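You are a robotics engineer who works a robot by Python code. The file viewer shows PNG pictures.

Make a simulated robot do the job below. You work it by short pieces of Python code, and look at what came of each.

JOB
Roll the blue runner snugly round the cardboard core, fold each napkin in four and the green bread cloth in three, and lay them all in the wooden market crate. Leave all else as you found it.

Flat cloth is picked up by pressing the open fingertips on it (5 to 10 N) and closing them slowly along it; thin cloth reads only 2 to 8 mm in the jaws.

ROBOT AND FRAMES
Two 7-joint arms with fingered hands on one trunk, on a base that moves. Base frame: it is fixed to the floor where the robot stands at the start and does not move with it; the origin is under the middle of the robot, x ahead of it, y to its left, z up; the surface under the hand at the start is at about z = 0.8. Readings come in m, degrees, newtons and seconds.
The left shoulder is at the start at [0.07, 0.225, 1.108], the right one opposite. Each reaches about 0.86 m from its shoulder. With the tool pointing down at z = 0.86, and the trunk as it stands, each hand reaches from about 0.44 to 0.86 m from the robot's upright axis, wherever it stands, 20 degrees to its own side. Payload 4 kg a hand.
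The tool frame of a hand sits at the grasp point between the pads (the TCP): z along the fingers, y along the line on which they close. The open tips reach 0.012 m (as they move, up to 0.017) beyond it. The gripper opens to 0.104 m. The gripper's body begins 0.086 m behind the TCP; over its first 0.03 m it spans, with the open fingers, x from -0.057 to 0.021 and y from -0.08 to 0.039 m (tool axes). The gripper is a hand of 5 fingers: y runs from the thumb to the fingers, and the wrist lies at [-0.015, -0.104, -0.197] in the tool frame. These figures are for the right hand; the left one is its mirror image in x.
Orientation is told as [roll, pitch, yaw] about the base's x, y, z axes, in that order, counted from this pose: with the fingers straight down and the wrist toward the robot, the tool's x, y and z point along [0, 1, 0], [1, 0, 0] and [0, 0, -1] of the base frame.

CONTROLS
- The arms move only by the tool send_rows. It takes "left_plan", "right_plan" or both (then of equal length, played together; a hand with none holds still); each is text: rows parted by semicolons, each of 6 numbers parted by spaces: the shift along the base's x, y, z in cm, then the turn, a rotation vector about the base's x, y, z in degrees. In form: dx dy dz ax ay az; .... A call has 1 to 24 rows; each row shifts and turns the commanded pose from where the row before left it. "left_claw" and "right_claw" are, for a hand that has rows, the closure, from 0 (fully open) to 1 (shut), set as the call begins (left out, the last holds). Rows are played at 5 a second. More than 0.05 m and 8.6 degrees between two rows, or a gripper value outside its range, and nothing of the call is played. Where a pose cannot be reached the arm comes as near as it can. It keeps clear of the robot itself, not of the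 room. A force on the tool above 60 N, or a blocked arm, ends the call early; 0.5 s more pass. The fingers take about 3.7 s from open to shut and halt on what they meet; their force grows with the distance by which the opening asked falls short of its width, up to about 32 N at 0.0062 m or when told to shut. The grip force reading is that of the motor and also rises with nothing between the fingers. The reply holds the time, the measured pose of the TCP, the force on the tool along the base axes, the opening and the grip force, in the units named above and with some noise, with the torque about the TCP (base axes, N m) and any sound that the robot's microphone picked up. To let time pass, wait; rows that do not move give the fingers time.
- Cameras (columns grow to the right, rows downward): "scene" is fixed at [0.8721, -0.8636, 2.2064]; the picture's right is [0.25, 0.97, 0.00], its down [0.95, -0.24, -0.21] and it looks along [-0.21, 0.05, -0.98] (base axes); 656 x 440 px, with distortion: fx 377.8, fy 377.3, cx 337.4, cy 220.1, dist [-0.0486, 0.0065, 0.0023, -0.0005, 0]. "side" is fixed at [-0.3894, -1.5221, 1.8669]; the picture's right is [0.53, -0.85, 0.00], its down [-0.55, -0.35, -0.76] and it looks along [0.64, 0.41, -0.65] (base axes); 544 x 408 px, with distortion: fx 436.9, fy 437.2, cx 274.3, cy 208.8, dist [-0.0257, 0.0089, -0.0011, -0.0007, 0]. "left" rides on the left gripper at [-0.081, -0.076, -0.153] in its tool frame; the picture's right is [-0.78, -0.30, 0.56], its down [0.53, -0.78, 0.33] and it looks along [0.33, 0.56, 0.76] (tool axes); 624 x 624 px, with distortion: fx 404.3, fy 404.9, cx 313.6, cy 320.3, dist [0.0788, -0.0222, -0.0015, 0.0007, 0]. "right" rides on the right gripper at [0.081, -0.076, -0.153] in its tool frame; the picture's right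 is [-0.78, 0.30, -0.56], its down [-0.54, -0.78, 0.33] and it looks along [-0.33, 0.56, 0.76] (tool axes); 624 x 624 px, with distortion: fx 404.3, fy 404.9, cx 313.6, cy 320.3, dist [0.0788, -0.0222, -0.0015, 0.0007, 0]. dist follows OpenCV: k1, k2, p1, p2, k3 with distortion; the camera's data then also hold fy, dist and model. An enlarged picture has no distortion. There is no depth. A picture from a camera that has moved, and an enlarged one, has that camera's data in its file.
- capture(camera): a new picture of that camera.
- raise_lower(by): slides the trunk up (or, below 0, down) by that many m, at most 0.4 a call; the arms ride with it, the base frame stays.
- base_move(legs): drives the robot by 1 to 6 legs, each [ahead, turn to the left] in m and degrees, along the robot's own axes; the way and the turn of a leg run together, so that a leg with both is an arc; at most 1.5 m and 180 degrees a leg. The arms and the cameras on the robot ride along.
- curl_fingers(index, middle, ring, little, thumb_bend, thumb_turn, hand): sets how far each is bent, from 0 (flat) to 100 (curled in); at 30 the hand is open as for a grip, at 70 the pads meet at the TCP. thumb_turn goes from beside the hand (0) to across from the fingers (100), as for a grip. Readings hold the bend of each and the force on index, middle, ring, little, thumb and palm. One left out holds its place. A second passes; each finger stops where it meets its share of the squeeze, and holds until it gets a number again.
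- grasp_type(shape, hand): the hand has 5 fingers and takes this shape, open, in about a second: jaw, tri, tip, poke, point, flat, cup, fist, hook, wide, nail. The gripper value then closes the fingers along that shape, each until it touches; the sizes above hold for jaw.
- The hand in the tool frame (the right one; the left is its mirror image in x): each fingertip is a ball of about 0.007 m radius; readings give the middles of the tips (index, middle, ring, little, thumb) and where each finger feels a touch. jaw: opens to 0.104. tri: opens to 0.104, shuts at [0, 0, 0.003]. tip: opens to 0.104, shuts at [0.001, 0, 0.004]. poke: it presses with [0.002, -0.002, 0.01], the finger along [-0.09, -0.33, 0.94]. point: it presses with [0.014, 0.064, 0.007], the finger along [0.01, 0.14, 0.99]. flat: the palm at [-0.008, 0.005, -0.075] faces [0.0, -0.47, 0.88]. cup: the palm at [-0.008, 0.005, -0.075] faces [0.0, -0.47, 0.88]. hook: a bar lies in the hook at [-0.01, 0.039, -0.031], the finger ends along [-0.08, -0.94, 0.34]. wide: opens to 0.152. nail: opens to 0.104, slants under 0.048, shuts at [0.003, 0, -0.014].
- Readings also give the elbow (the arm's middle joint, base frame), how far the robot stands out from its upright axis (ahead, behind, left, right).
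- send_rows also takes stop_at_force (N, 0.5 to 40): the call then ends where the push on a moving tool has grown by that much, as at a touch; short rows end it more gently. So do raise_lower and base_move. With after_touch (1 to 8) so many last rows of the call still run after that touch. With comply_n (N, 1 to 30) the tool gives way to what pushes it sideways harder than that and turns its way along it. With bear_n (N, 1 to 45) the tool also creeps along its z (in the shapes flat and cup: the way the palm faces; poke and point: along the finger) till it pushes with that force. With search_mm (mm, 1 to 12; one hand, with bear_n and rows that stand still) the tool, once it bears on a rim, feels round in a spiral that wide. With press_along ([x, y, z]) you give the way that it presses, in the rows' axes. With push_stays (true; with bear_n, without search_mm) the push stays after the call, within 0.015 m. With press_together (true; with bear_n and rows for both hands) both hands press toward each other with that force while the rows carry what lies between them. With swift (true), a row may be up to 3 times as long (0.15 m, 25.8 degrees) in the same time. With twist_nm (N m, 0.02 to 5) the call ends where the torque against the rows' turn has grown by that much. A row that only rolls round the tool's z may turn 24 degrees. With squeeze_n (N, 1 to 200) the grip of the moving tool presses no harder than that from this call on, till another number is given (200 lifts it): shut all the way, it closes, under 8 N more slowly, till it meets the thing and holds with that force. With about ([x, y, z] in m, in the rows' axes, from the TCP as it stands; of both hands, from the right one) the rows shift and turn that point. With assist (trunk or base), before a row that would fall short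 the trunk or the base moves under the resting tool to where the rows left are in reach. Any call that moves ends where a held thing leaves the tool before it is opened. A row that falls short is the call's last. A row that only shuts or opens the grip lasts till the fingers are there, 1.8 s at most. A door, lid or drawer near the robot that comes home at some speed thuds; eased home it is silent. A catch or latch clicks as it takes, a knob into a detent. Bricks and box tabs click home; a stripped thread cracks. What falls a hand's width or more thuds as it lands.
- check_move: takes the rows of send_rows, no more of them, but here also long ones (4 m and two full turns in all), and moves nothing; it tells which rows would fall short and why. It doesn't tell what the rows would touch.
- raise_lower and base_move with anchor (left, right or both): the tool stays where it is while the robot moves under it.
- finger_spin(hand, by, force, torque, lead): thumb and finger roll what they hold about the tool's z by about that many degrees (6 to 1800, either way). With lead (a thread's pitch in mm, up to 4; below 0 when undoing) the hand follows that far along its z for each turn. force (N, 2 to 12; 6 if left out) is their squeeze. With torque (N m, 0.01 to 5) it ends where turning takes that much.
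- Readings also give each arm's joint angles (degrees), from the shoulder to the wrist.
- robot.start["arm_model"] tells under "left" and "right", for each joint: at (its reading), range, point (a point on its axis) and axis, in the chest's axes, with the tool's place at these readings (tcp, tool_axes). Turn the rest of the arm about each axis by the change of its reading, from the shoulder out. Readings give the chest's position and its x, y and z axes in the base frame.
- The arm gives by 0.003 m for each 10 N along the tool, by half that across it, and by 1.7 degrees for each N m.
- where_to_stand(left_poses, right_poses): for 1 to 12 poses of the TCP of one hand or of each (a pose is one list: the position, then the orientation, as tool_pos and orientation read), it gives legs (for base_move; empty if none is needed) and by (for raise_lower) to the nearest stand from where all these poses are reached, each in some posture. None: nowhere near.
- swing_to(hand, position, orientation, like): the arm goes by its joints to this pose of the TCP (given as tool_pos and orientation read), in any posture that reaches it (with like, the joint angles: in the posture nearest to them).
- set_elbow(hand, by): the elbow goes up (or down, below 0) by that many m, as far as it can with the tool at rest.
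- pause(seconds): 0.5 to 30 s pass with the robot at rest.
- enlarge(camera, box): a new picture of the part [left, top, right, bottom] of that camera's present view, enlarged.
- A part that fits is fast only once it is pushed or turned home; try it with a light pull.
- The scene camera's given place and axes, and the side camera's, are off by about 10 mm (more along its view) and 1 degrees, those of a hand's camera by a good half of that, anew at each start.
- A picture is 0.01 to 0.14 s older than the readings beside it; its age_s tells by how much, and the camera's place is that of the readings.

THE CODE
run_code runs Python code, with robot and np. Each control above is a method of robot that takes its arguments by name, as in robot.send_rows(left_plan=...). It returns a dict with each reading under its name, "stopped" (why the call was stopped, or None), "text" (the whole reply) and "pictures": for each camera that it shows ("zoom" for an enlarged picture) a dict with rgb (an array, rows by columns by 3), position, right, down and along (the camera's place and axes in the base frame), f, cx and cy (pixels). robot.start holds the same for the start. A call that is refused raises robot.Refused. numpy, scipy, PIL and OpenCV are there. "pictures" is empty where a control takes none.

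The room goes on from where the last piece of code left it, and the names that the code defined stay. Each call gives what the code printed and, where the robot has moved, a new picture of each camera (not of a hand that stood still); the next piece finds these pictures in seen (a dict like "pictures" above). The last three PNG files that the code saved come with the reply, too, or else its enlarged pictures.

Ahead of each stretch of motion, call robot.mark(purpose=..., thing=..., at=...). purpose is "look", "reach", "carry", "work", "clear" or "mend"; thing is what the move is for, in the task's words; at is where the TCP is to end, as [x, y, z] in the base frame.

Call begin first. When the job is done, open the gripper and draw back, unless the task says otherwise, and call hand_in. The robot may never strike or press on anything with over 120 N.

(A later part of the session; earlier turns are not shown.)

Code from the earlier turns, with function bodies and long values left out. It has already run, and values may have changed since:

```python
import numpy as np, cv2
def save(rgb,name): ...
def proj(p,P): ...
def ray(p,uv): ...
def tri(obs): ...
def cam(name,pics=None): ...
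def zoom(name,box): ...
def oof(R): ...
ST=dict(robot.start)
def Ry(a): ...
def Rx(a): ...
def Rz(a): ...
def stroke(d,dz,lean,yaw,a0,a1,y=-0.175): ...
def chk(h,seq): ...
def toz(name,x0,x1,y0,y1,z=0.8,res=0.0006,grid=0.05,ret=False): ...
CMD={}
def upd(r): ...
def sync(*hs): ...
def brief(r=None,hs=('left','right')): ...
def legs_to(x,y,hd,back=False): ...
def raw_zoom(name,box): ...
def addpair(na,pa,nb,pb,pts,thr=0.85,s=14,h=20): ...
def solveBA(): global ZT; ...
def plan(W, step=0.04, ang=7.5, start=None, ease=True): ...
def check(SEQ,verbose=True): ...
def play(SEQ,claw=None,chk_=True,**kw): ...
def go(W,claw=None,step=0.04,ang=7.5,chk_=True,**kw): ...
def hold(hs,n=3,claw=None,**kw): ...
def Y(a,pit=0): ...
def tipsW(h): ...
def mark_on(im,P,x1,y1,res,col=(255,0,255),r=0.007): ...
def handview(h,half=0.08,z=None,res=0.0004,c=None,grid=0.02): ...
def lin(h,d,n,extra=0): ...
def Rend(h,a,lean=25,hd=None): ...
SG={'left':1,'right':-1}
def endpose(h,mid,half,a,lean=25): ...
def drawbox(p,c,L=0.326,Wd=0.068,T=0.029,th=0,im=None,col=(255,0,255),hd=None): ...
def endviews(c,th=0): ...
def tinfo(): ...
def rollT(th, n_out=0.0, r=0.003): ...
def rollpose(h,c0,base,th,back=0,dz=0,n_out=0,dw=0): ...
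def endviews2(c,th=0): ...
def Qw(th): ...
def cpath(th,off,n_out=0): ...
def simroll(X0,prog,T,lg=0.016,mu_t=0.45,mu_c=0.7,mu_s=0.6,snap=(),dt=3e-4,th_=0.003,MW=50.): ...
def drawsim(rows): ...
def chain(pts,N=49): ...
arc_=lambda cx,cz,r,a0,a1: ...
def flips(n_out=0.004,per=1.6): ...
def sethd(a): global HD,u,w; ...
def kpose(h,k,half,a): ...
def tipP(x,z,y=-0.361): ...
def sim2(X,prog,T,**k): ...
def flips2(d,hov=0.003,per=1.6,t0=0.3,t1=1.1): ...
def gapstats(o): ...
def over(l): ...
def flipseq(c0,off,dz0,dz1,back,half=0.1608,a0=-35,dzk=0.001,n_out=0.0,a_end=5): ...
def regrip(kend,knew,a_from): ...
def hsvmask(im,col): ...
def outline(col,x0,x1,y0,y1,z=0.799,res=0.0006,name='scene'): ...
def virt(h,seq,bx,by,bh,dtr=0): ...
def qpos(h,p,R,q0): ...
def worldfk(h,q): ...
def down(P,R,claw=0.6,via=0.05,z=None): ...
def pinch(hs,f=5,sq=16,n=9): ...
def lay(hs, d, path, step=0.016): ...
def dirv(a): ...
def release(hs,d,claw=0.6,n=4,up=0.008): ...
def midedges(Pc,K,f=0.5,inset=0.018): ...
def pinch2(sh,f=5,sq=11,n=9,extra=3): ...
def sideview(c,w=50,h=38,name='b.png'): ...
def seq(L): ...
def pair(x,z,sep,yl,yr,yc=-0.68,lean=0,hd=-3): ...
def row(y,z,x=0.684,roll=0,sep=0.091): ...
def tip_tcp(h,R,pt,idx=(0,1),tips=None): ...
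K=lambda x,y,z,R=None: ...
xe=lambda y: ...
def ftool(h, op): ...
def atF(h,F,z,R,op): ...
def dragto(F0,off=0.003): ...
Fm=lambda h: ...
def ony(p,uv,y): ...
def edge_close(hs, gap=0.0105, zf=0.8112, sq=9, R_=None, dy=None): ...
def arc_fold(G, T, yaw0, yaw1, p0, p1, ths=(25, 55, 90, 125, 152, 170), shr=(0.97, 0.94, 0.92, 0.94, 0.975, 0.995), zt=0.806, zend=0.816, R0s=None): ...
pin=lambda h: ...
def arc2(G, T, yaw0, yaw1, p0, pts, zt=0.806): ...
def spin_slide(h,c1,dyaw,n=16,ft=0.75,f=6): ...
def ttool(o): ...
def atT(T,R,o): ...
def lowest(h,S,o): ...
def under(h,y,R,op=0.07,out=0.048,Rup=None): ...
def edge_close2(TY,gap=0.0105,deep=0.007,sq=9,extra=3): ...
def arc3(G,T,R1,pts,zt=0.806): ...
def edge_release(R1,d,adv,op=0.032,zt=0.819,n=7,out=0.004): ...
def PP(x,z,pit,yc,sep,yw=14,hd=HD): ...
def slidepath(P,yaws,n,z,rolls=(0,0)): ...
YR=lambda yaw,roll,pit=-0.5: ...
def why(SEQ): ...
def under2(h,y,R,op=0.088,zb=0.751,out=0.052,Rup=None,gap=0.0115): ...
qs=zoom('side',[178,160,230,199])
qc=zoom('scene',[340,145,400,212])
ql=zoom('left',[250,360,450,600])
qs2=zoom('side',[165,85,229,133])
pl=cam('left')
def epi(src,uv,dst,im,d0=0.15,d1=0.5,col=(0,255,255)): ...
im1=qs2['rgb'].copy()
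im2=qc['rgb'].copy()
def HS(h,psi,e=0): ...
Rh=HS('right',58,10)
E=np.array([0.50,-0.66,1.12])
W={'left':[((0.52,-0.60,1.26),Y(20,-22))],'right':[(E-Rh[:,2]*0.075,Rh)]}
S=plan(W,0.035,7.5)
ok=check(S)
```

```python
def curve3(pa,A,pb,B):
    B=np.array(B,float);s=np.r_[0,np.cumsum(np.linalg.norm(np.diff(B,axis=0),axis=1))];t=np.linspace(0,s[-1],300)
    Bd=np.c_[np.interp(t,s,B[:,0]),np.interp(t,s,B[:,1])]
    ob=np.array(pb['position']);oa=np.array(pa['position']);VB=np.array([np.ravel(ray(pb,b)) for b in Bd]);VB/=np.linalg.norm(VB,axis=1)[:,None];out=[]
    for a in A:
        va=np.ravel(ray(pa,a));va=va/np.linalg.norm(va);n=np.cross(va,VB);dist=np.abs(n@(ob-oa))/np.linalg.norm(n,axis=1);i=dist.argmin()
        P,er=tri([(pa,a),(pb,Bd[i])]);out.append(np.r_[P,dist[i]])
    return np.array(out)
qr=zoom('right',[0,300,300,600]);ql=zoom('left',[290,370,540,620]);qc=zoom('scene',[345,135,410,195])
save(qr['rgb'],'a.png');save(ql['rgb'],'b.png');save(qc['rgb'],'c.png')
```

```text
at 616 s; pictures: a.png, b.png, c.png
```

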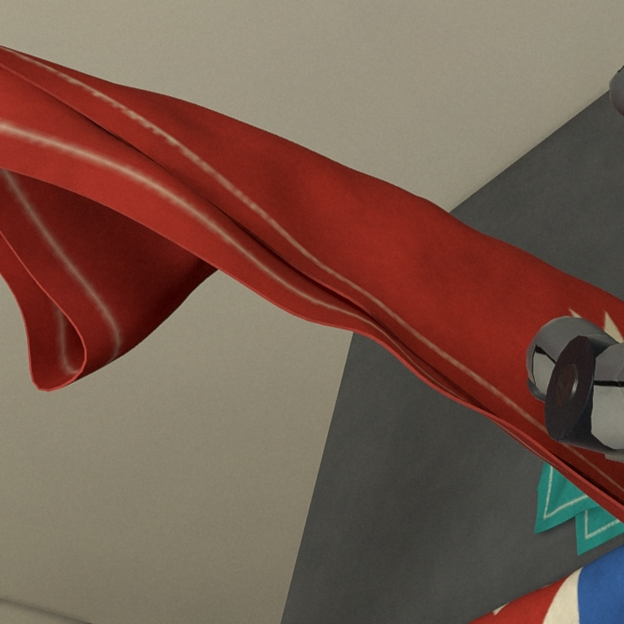

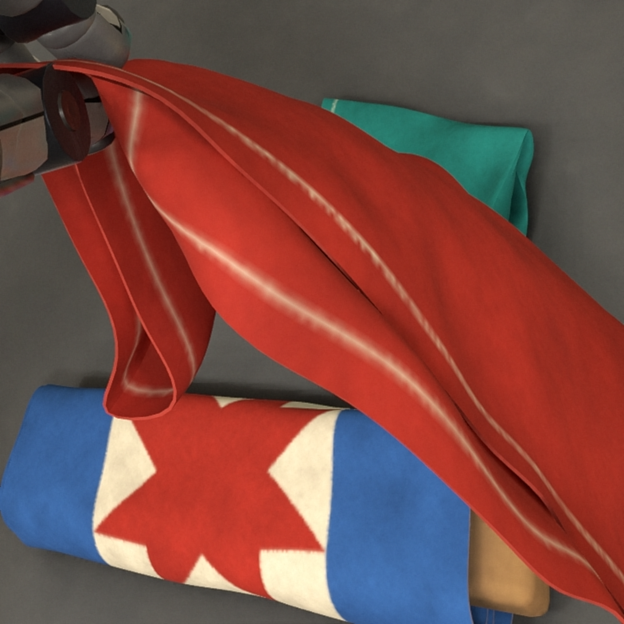

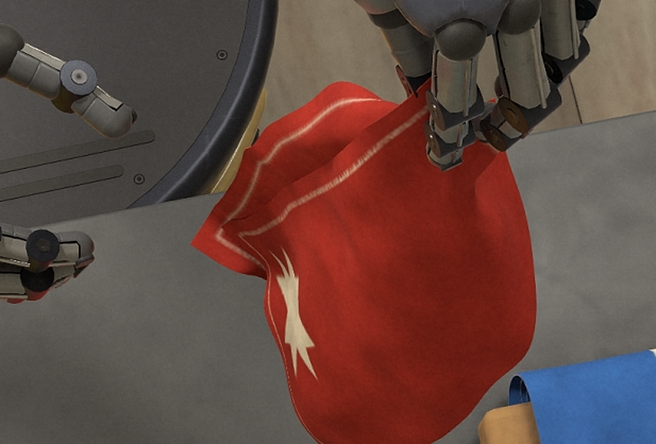

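```python
np.set_printoptions(precision=4,suppress=True)
inR=[(5,128),(70,146),(140,178),(205,218),(262,262),(310,298)]
inC=[(380,100),(345,101),(320,115),(290,138),(262,163),(240,205),(219,234)]
inL=[(165,215),(215,258),(290,305),(380,360),(430,400),(480,470),(520,520),(585,562)]
ouR=[(20,58),(80,92),(150,130),(215,178),(270,222),(330,275),(400,322),(470,373),(540,428)]
ouC=[(425,108),(390,133),(340,178),(290,208),(262,228),(240,235)]
ouL=[(140,80),(220,120),(310,190),(370,250),(430,335),(480,410),(540,480),(620,585)]
print('inner hem R-L\n',curve3(qr,inR,ql,inL));print('inner hem R-C\n',curve3(qr,inR,qc,inC))
print('outer hem R-L\n',curve3(qr,ouR,ql,ouL));print('outer hem R-C\n',curve3(qr,ouR,qc,ouC))
edR=[(5,168),(100,208),(215,267),(290,310),(350,328)]
edL=[(130,170),(165,225),(215,312),(270,360),(345,403),(420,460),(490,530),(555,585)]
edC=[(380,98),(345,82),(325,86),(295,112),(265,127),(250,150),(225,195),(192,243)]
print('inner edge R-L\n',curve3(qr,edR,ql,edL));print('inner edge R-C\n',curve3(qr,edR,qc,edC))
```

```text
inner hem R-L
 [[ 0.5041 -0.6125  1.2263  0.    ]
 [ 0.4966 -0.6246  1.2141  0.    ]
 [ 0.4976 -0.6251  1.1977  0.    ]
 [ 0.5033 -0.6176  1.1778  0.    ]
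 [ 0.514  -0.602   1.1534  0.    ]
 [ 0.5241 -0.5873  1.129   0.    ]]
inner hem R-C
 [[ 0.4916 -0.6256  1.2267  0.    ]
 [ 0.4869 -0.6346  1.2151  0.    ]
 [ 0.4838 -0.6391  1.2006  0.0001]
 [ 0.4803 -0.6413  1.1851  0.0001]
 [ 0.4761 -0.6419  1.1697  0.    ]
 [ 0.4726 -0.6426  1.1565  0.    ]]
outer hem R-L
 [[ 0.5295 -0.6093  1.2334  0.0001]
 [ 0.5381 -0.6012  1.2171  0.    ]
 [ 0.46   -0.6746  1.2103  0.    ]
 [ 0.5713 -0.5661  1.1643  0.0001]
 [ 0.5994 -0.5332  1.1275  0.    ]
 [ 0.653  -0.4691  1.063   0.0002]
 [ 0.7187 -0.3955  0.9685  0.0001]
 [ 0.8599 -0.2342  0.777   0.0004]
 [ 1.3012  0.2751  0.1895  0.0007]]
outer hem R-C
 [[ 0.512  -0.6256  1.2334  0.0001]
 [ 0.5097 -0.6277  1.2192  0.    ]
 [ 0.5071 -0.6305  1.2021  0.0001]
 [ 0.503  -0.6312  1.1836  0.    ]
 [ 0.4986 -0.6315  1.1669  0.0001]
 [ 0.4928 -0.6314  1.1471  0.0001]
 [ 0.4873 -0.6339  1.1257  0.    ]
 [ 0.4812 -0.6358  1.1026  0.0001]
 [ 0.4743 -0.6368  1.0775  0.0001]]
inner edge R-L
 [[ 0.4908 -0.617   1.2213  0.0014]
 [ 0.5257 -0.5794  1.1938  0.    ]
 [ 0.4921 -0.6163  1.1703  0.    ]
 [ 0.494  -0.6125  1.1462  0.    ]
 [ 0.474  -0.6384  1.1424  0.    ]]
inner edge R-C
 [[ 0.4899 -0.6174  1.2214  0.0007]
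 [ 0.4747 -0.6359  1.2039  0.    ]
 [ 0.4701 -0.6406  1.1788  0.    ]
 [ 0.4653 -0.6445  1.1613  0.    ]
 [ 0.4632 -0.6502  1.1492  0.    ]]
at 616 s; pictures: none, as the robot has not moved
```

```python
Ep=np.array([0.4755,-0.642,1.172])
for psi in (28,35,42):
    Rh=HS('right',psi,8);pg=Ep-Rh[:,2]*0.004
    W={'right':[(pg-Rh[:,2]*0.035,Rh),(pg,Rh)]};S=plan(W,0.022,6);w=why(S);print(psi,w)
    if w=='ok':break
if w=='ok':
    robot.mark(purpose='mend',thing='red napkin',at=list(pg))
    r=play(S,claw=0.7);brief(r);print(tipsW('right').round(3))
    save(zoom('right',[130,230,430,530])['rgb'],'a.png');save(zoom('left',[290,370,540,620])['rgb'],'b.png');save(zoom('scene',[335,120,400,180])['rgb'],'c.png')
```

```text
28 ok
l pos [0.5209, -0.5995, 1.2597] ori [0.0, -22.3, 19.8] F [0.7, -0.7, 0.8] open 0.0 grip 8.9 ff [0.1, 0.0, 0.0, 0.0, 0.0, 0.1]
r pos [0.4721, -0.6431, 1.1725] ori [81.9, 0.0, -62.2] F [-0.8, -1.3, 5.0] open 0.0307 grip 0.0 ff [0.1, 0.1, 0.0, 0.0, 0.1, 0.1]
   right joints allow a turn about the tool's z of : [20.0, -320.0]
[[ 0.487 -0.661  1.178]
 [ 0.485 -0.662  1.162]
 [ 0.479 -0.665  1.145]
 [ 0.468 -0.673  1.131]
 [ 0.463 -0.62   1.172]]
at 618 s; pictures: scene, right, side, a.png, b.png, c.png
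```

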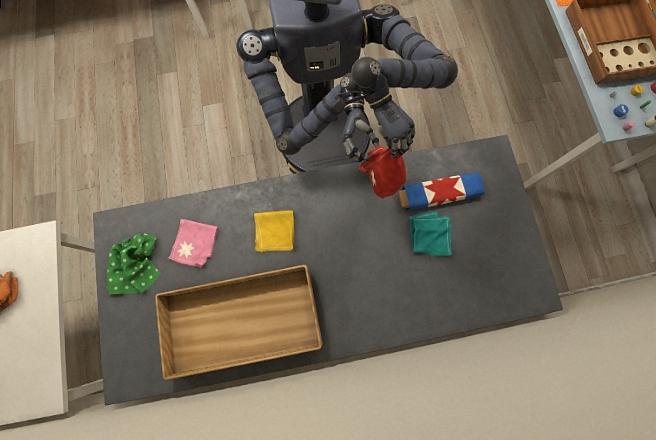

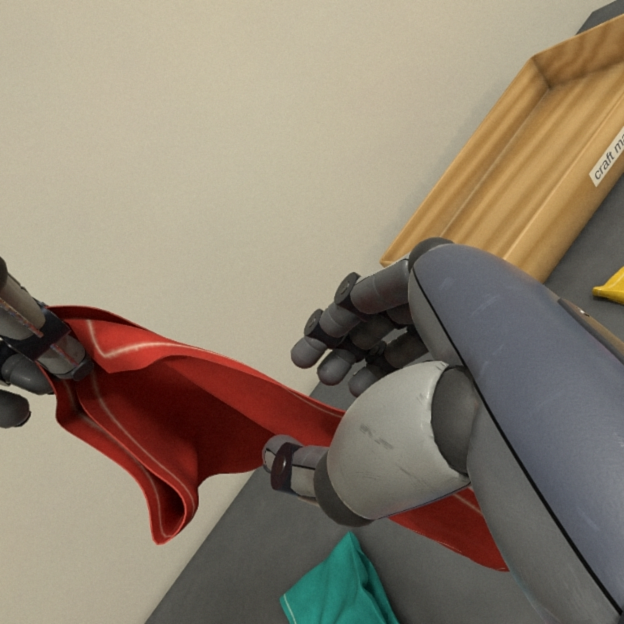

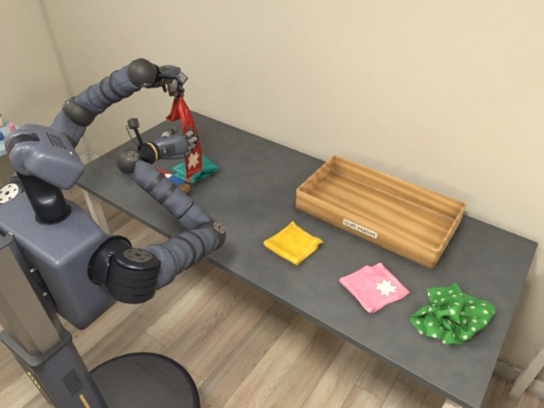

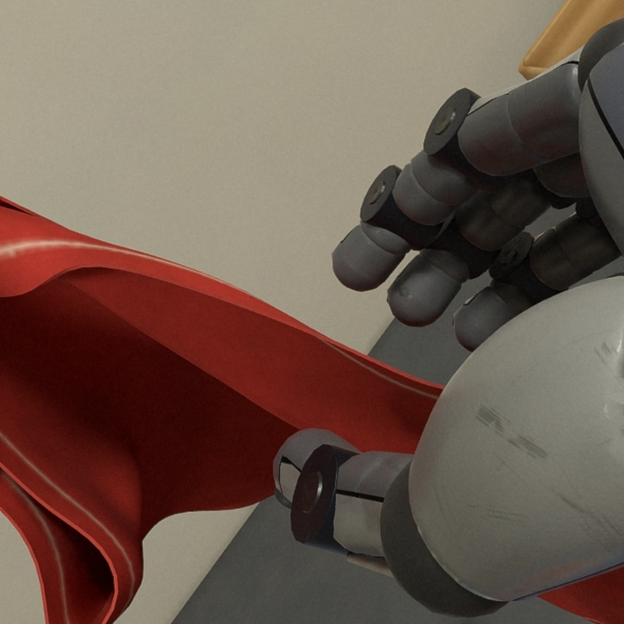

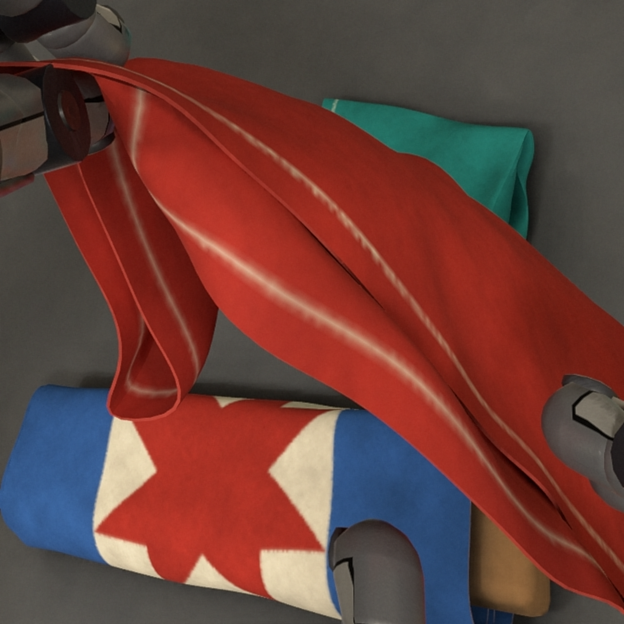

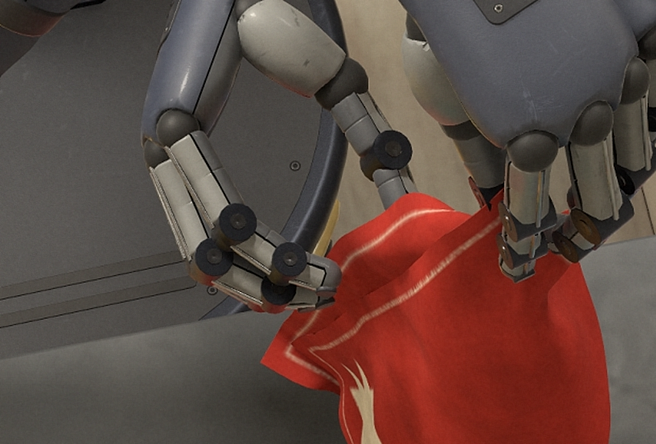

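```python
r=hold(['right'],7,claw=1.0,squeeze_n=10);brief(r,['right']);print(ST['right_fingertips'])
save(zoom('left',[290,370,540,620])['rgb'],'b.png');save(zoom('scene',[335,120,400,180])['rgb'],'c.png')
```

```text
r pos [0.4722, -0.6433, 1.1724] ori [81.9, 0.0, -62.1] F [-0.9, -1.3, 5.0] open 0.0 grip 9.8 ff [0.0, 0.0, 0.0, 0.1, 0.1, 0.0]
   left_mean force : [0.41, -0.71, 0.86]
   right_mean force : [-0.9, -1.15, 4.94]
   right joints allow a turn about the tool's z of : [20.0, -320.0]
[[0.0073, 0.0042, 0.0042], [-0.0115, 0.0015, 0.006], [-0.0278, 0.0001, 0.0004], [-0.0428, 0.0018, -0.0112], [-0.0004, -0.0074, 0.0035]]
at 621 s; pictures: scene, right, side, b.png, c.png
```

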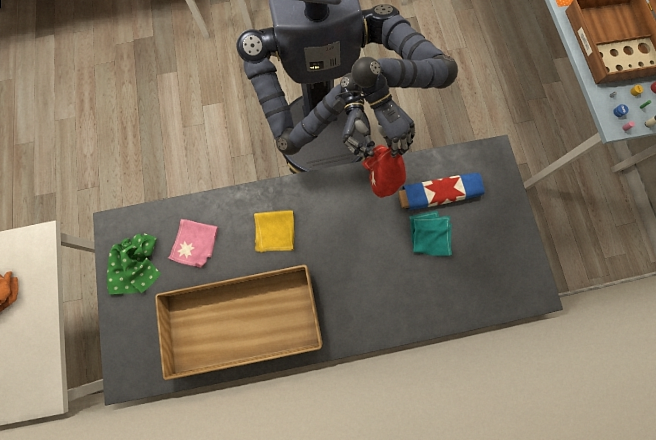

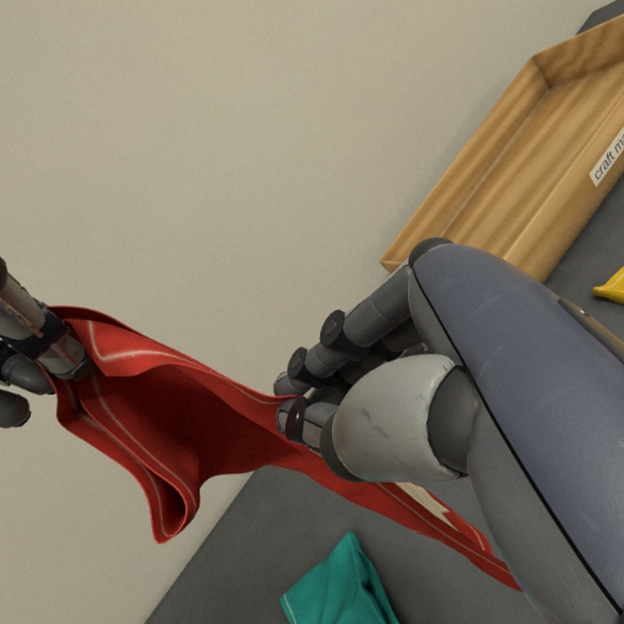

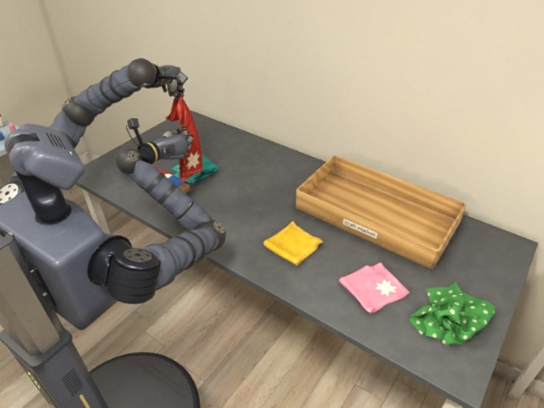

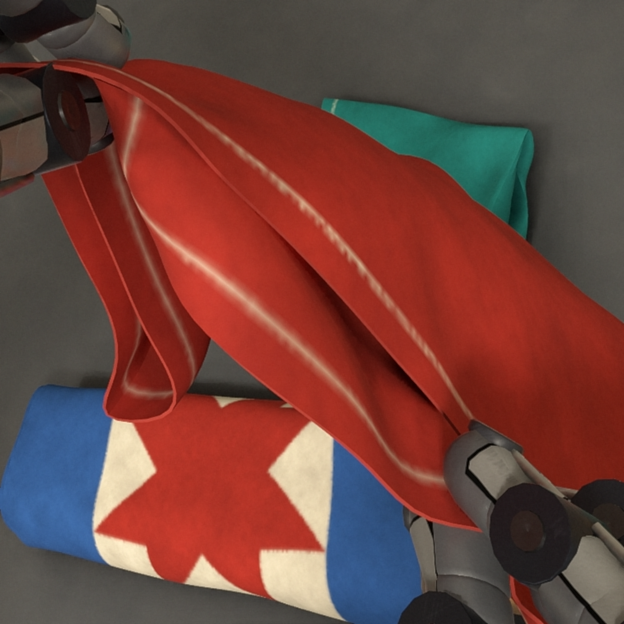

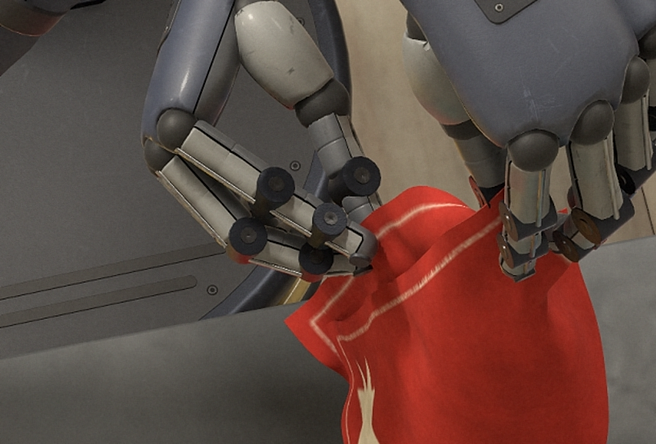

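```python
u=np.array([-0.35,-0.42,-0.84])
robot.mark(purpose='mend',thing='red napkin',at=list(CMD['right'][0]+u*0.04))
r=play({'right':lin('right',u*0.04,6)},stop_at_force=8);brief(r)
save(zoom('left',[250,350,540,620])['rgb'],'b.png');save(zoom('right',[0,230,350,580])['rgb'],'a.png')
```

```text
l pos [0.5206, -0.5996, 1.2601] ori [0.1, -22.2, 19.8] F [-0.8, -1.6, 0.7] open 0.0 grip 8.8 ff [0.0, 0.0, 0.0, 0.0, 0.1, 0.0]
r pos [0.458, -0.6597, 1.1388] ori [81.9, 0.0, -62.1] F [-1.1, -0.1, 4.3] open 0.0 grip 10.0 ff [0.1, 0.1, 0.1, 0.0, 0.0, 0.0]
   right joints allow a turn about the tool's z of : [20.0, -310.0]
at 623 s; pictures: scene, right, side, b.png, a.png
```

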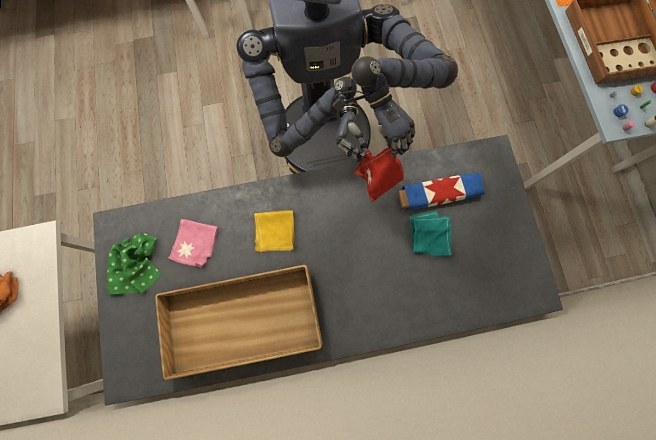

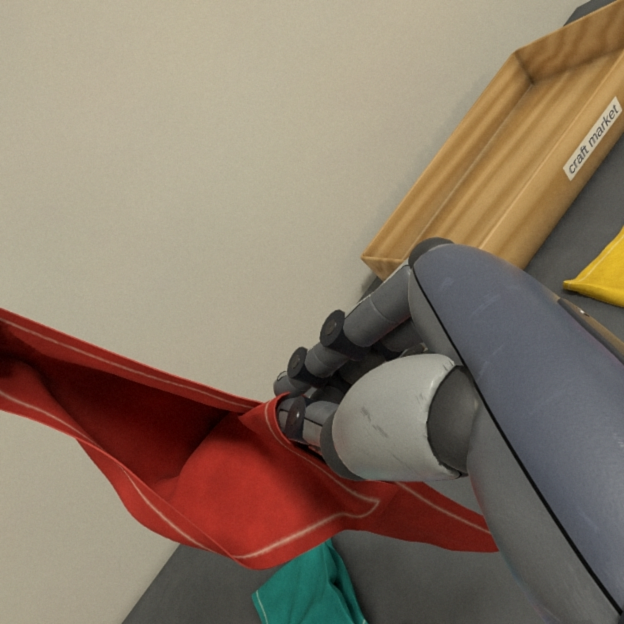

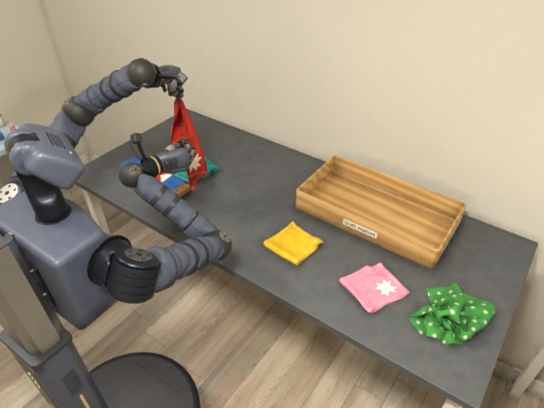

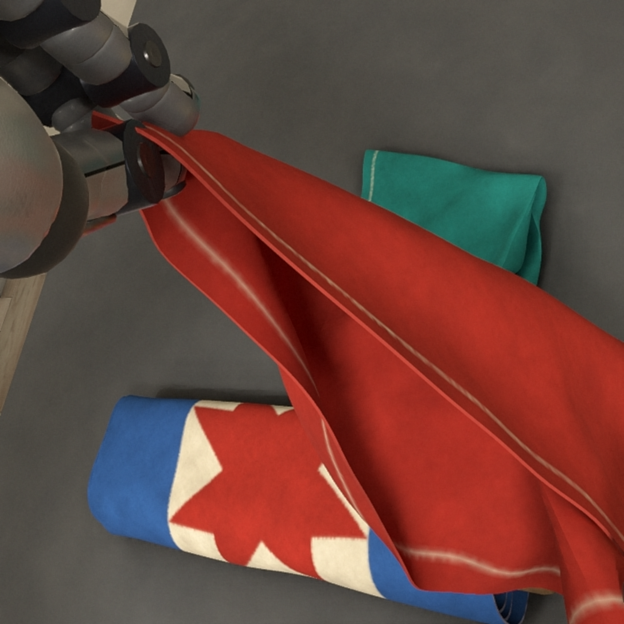

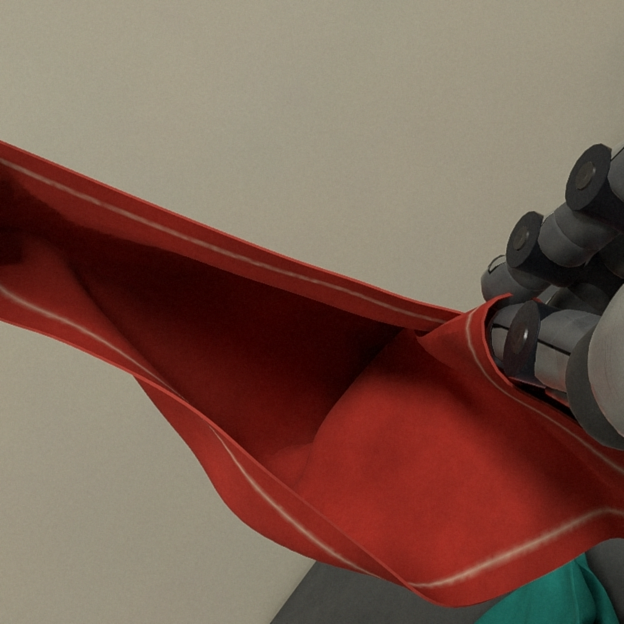

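```python
sync();pR,RR=CMD['right'];pL,RL=CMD['left']
robot.mark(purpose='mend',thing='red napkin',at=[0.43,-0.76,1.03])
r=play({'right':lin('right',-RR[:,2]*0.004,3)},claw=0.55,chk_=False)
W={'right':[(pR-RR[:,2]*0.045+[0,-0.01,-0.012],HS('right',35,10)),((0.425,-0.755,1.04),HS('right',55,15))],
   'left':[(pL+[0.002,0,0.01],RL),((0.525,-0.615,1.29),Y(15,-22))]}
r=go(W,step=0.03,ang=6.5);brief(r)
sideview([0.5,-0.64,1.06],80,60)
save(zoom('scene',[320,120,440,220])['rgb'],'a.png')
```

```text
l pos [0.5254, -0.6151, 1.29] ori [-0.2, -21.9, 15.4] F [-0.4, -0.8, 0.8] open 0.0 grip 8.8 ff [0.1, 0.1, 0.1, 0.0, 0.1, 0.0]
r pos [0.4245, -0.7558, 1.0404] ori [75.0, 0.3, -34.8] F [0.0, -0.1, 3.5] open 0.0449 grip 0.1 ff [0.1, 0.1, 0.0, 0.1, 0.0, 0.1]
   left joints allow a turn about the tool's z of : [130.0, -70.0]
   right joints allow a turn about the tool's z of : [70.0, -340.0]
at 626 s; pictures: scene, right, left, side, b.png, a.png
```

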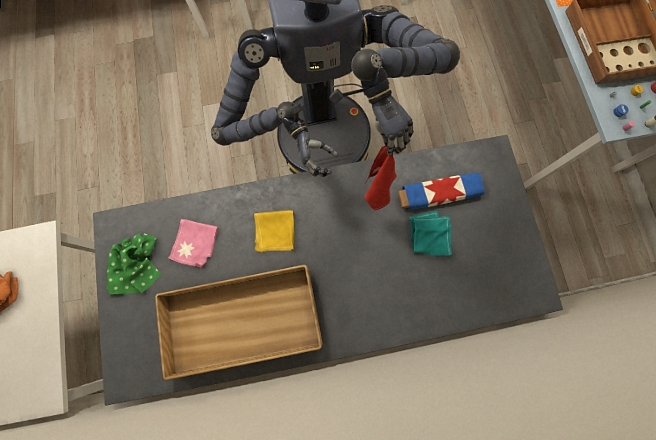

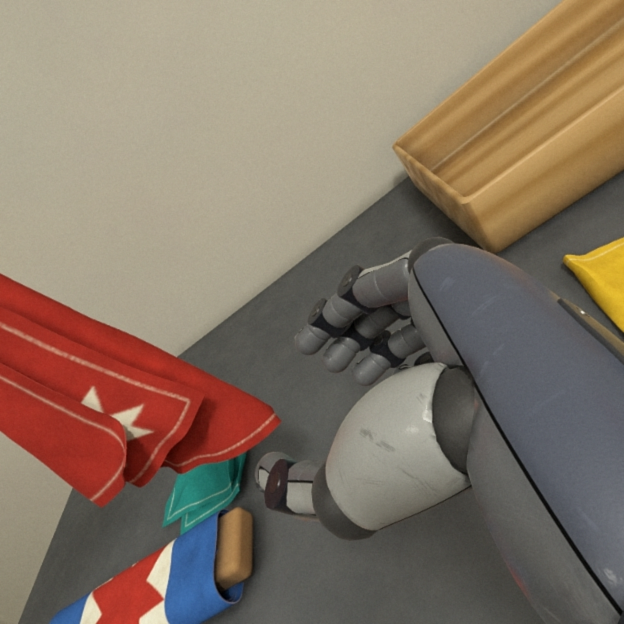

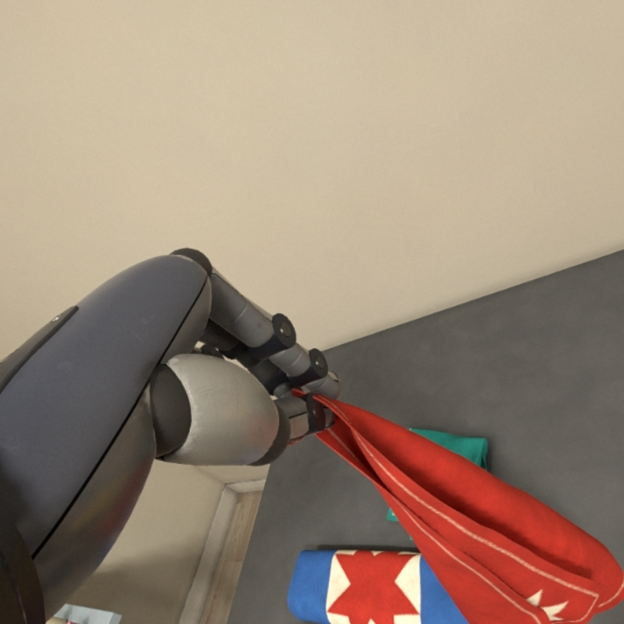

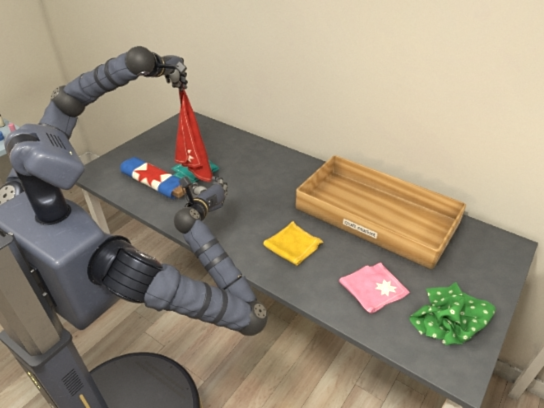

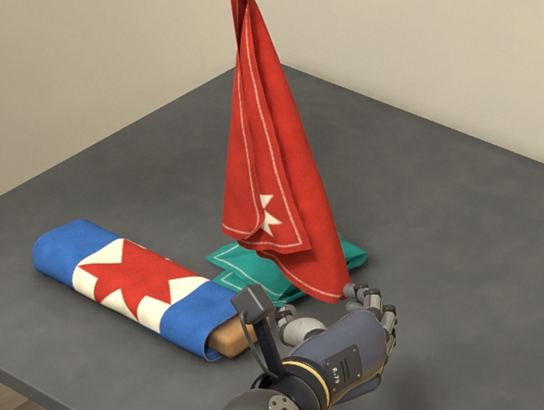

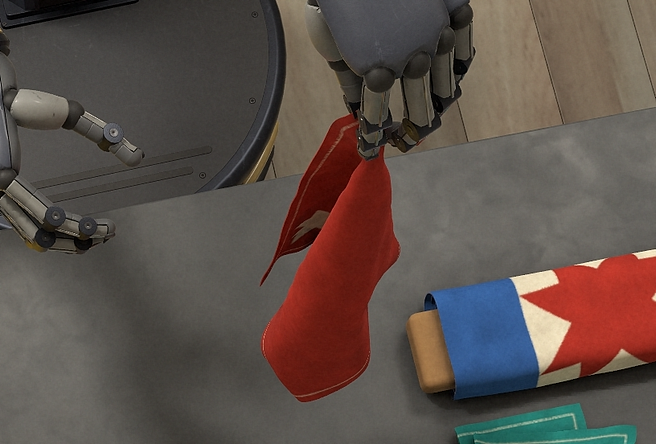

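```python
qr=zoom('right',[0,270,290,560]);ps=cam('side');uvc=proj(ps,[[0.5,-0.64,1.06]])[0];qs=zoom('side',[uvc[0]-80,uvc[1]-60,uvc[0]+80,uvc[1]+60]);qc=zoom('scene',[320,120,440,220]);pr=cam('right')
for n,o in (('L4',[(pr,(203,398)),(qs,(311,251)),(qc,(262,286))]),('L4 hem',[(pr,(189,400)),(qs,(302,245))]),('L3',[(pr,(281,420)),(qs,(350,298))]),('L2 curl',[(pr,(101,506)),(qs,(221,233))]),('low edge end',[(pr,(140,487)),(qs,(238,245))])):
    P,er=tri(o);print(n,P.round(4),np.round(er,4))
print(curve3(pr,[(20,332),(60,345),(110,366),(150,383)],qc,[(355,122),(335,140),(312,180),(295,220),(275,258),(264,282)]))
print('cone R silhouette',curve3(pr,[(100,320),(170,356),(230,385)],qc,[(352,170),(320,240),(290,290),(265,330),(262,350),(280,380),(302,402)]))
save(qr['rgb'],'a.png');save(zoom('left',[330,380,620,620])['rgb'],'b.png')
```

```text
L4 [ 0.5153 -0.664   1.0109] [0.0061 0.0048 0.0016]
L4 hem [ 0.4943 -0.6714  1.0312] [0.0042 0.0042]
L3 [ 0.6273 -0.6123  0.8553] [0.0004 0.0004]
L2 curl [ 0.4661 -0.5935  1.03  ] [0.0019 0.0019]
low edge end [ 0.4783 -0.6035  1.013 ] [0.0004 0.0004]
[[ 0.5017 -0.6421  1.1251  0.0001]
 [ 0.5044 -0.6455  1.1064  0.0002]
 [ 0.5055 -0.6495  1.0785  0.0002]
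 [ 0.5065 -0.6532  1.0529  0.0001]]
cone R silhouette [[ 0.5387 -0.6498  1.0945  0.0003]
 [ 0.5391 -0.6564  1.0444  0.0001]
 [ 0.5403 -0.6643  0.9931  0.0003]]
at 629 s; pictures: a.png, b.png
```

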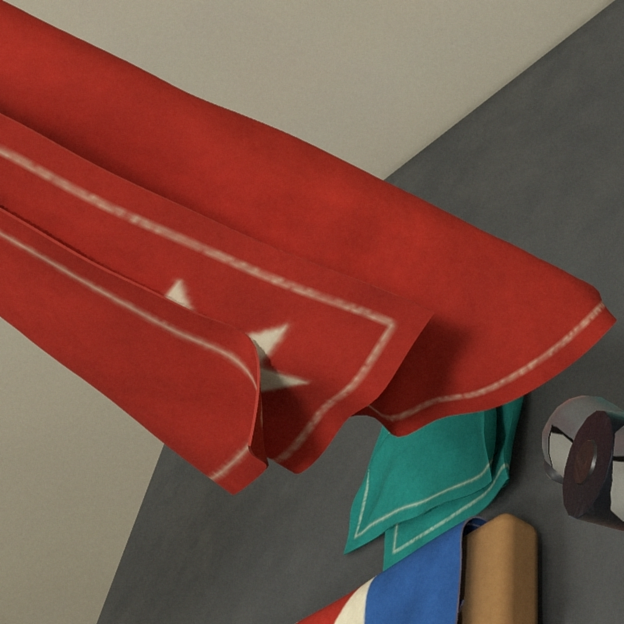

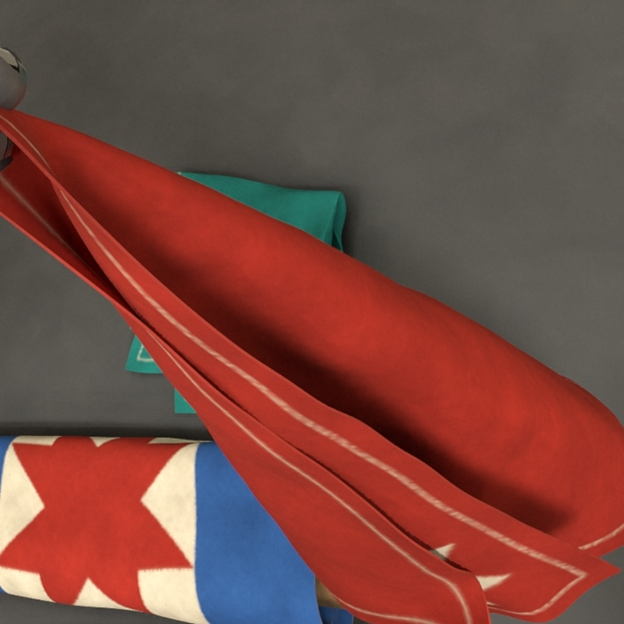

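```python
Ep=np.array([0.5045,-0.651,1.030]);Rh=HS('right',108,2);pg=Ep-Rh[:,2]*0.004
W={'right':[((0.475,-0.74,1.035),HS('right',85,8)),(pg-Rh[:,2]*0.042,Rh)]};S=plan(W,0.025,7);w=why(S);print(w,why({'right':S['right']+[(pg,Rh)]}))
if w=='ok':
    robot.mark(purpose='mend',thing='red napkin',at=list(pg))
    r=play(S,claw=0.76);brief(r);print(tipsW('right').round(3))
    qr=zoom('right',[130,280,400,550]);save(qr['rgb'],'a.png');qs=zoom('side',[170,130,230,175]);save(qs['rgb'],'b.png');qc=zoom('scene',[345,160,405,200]);save(qc['rgb'],'c.png')
```

```text
ok ok
l pos [0.5251, -0.6154, 1.2897] ori [-0.2, -21.9, 15.4] F [0.0, -1.0, 1.3] open 0.0 grip 8.8 ff [0.0, 0.0, 0.0, 0.0, 0.0, 0.1]
r pos [0.5181, -0.6955, 1.0318] ori [87.6, 0.2, 18.2] F [1.7, 1.9, 4.9] open 0.0248 grip 0.1 ff [0.0, 0.1, 0.1, 0.0, 0.0, 0.0]
   right joints allow a turn about the tool's z of : [30.0, -90.0]
[[ 0.534 -0.685  1.038]
 [ 0.535 -0.686  1.02 ]
 [ 0.538 -0.69   1.004]
 [ 0.542 -0.702  0.99 ]
 [ 0.497 -0.699  1.031]]
at 635 s; pictures: scene, right, side, a.png, b.png, c.png
```

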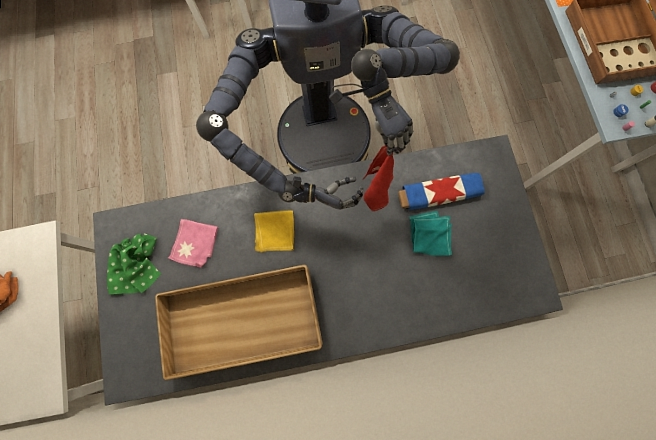

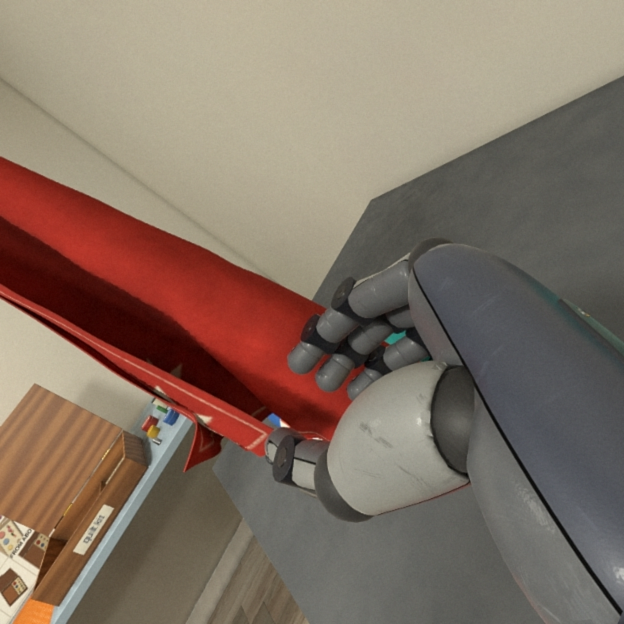

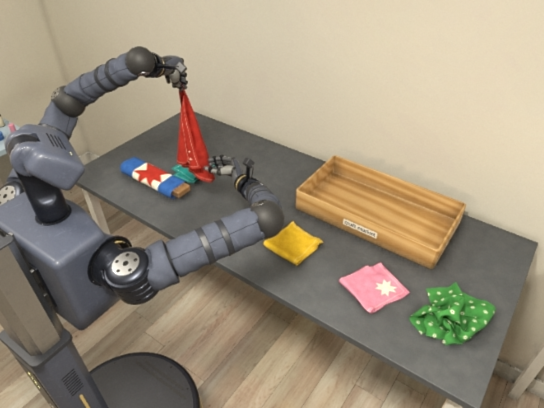

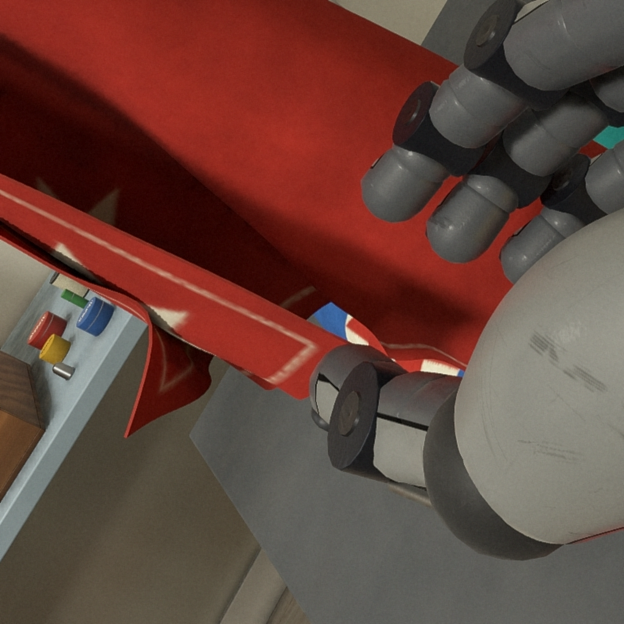

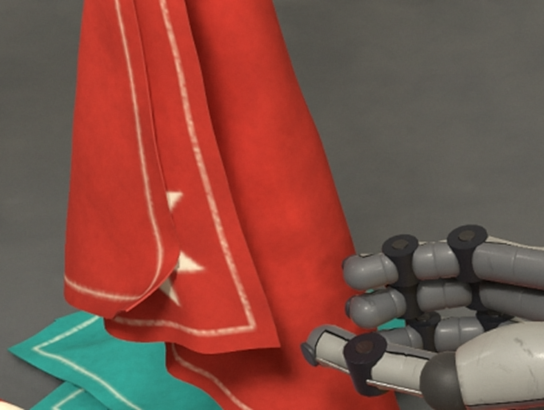

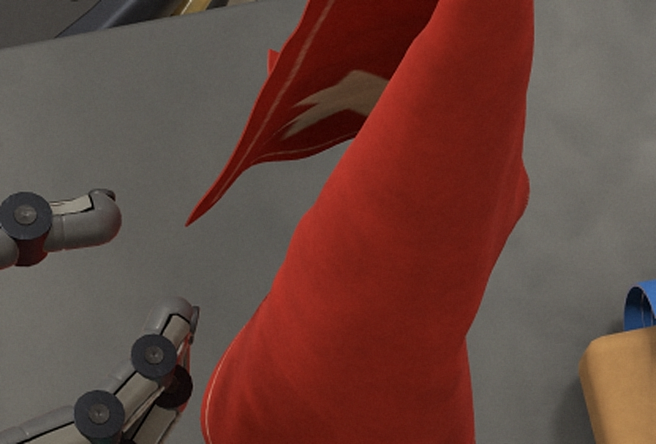

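```python
for n,o in (('hem',[(qr,(314,345)),(qs,(255,329))]),('tip',[(qs,(279,347)),(qc,(186,226))]),('hem low mid',[(qr,(272,381)),(qs,(195,334))]),('L2 tip',[(qr,(125,437)),(qc,(270,48))])):
    P,er=tri(o);print(n,P.round(4),np.round(er,4))
print(curve3(qr,[(5,193),(100,240),(200,290),(290,333)],qs,[(163,0),(185,90),(205,175),(230,260),(255,329)]))
T=tipsW('right');print('check proj side',proj(qs,T[[0,1,4]]),'scene',proj(qc,T[[0,1,4]]),'right',proj(qr,T[[0,1,4]]))
```

```text
hem [ 0.4961 -0.6667  1.0246] [0.0038 0.0038]
tip [ 0.5007 -0.6726  1.0113] [0.0003 0.0003]
hem low mid [ 0.4852 -0.6464  1.0207] [0.0034 0.0034]
L2 tip [ 0.4626 -0.6379  1.0444] [0.0006 0.0006]
[[ 0.4947 -0.6526  1.0952  0.0001]
 [ 0.4955 -0.6545  1.0751  0.0001]
 [ 0.4964 -0.6577  1.0528  0.0001]
 [ 0.4976 -0.6613  1.0321  0.0001]]
check proj side [[353.706  255.6306]
 [361.1368 294.7277]
 [322.0374 330.1062]] scene [[180.547  310.9437]
 [174.3179 331.2141]
 [100.6924 214.2687]] right [[401.0357 173.7453]
 [470.2475 215.6401]
 [365.239  377.4734]]
at 635 s; pictures: none, as the robot has not moved
```

```python
Ep=np.array([0.4925,-0.657,1.032]);Rh=HS('right',112,2);pg=Ep-Rh[:,2]*0.004
robot.mark(purpose='mend',thing='red napkin',at=list(pg))
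r=go({'right':[(pg-Rh[:,2]*0.025,Rh),(pg,Rh)]},step=0.016)
r=hold(['right'],6,claw=1.0,squeeze_n=9);brief(r,['right']);print(ST['right_fingertips'])
save(zoom('right',[130,280,400,550])['rgb'],'a.png');save(zoom('side',[170,130,230,175])['rgb'],'b.png');save(zoom('scene',[345,160,405,200])['rgb'],'c.png')
```

```text
r pos [0.4942, -0.6617, 1.0328] ori [87.9, 0.1, 22.3] F [0.9, 0.5, 5.4] open 0.0 grip 8.9 ff [0.0, 0.0, 0.0, 0.0, 0.0, 0.0]
   left_mean force : [1.14, -1.14, 1.49]
   right_mean force : [0.84, 0.5, 5.26]
   right joints allow a turn about the tool's z of : [30.0, -90.0]
[[0.005, 0.0053, 0.0045], [-0.0109, 0.003, 0.0026], [-0.0283, 0.0011, 0.0], [-0.0431, 0.0021, -0.013], [0.0003, -0.0049, 0.0017]]
at 639 s; pictures: scene, right, side, a.png, b.png, c.png
```

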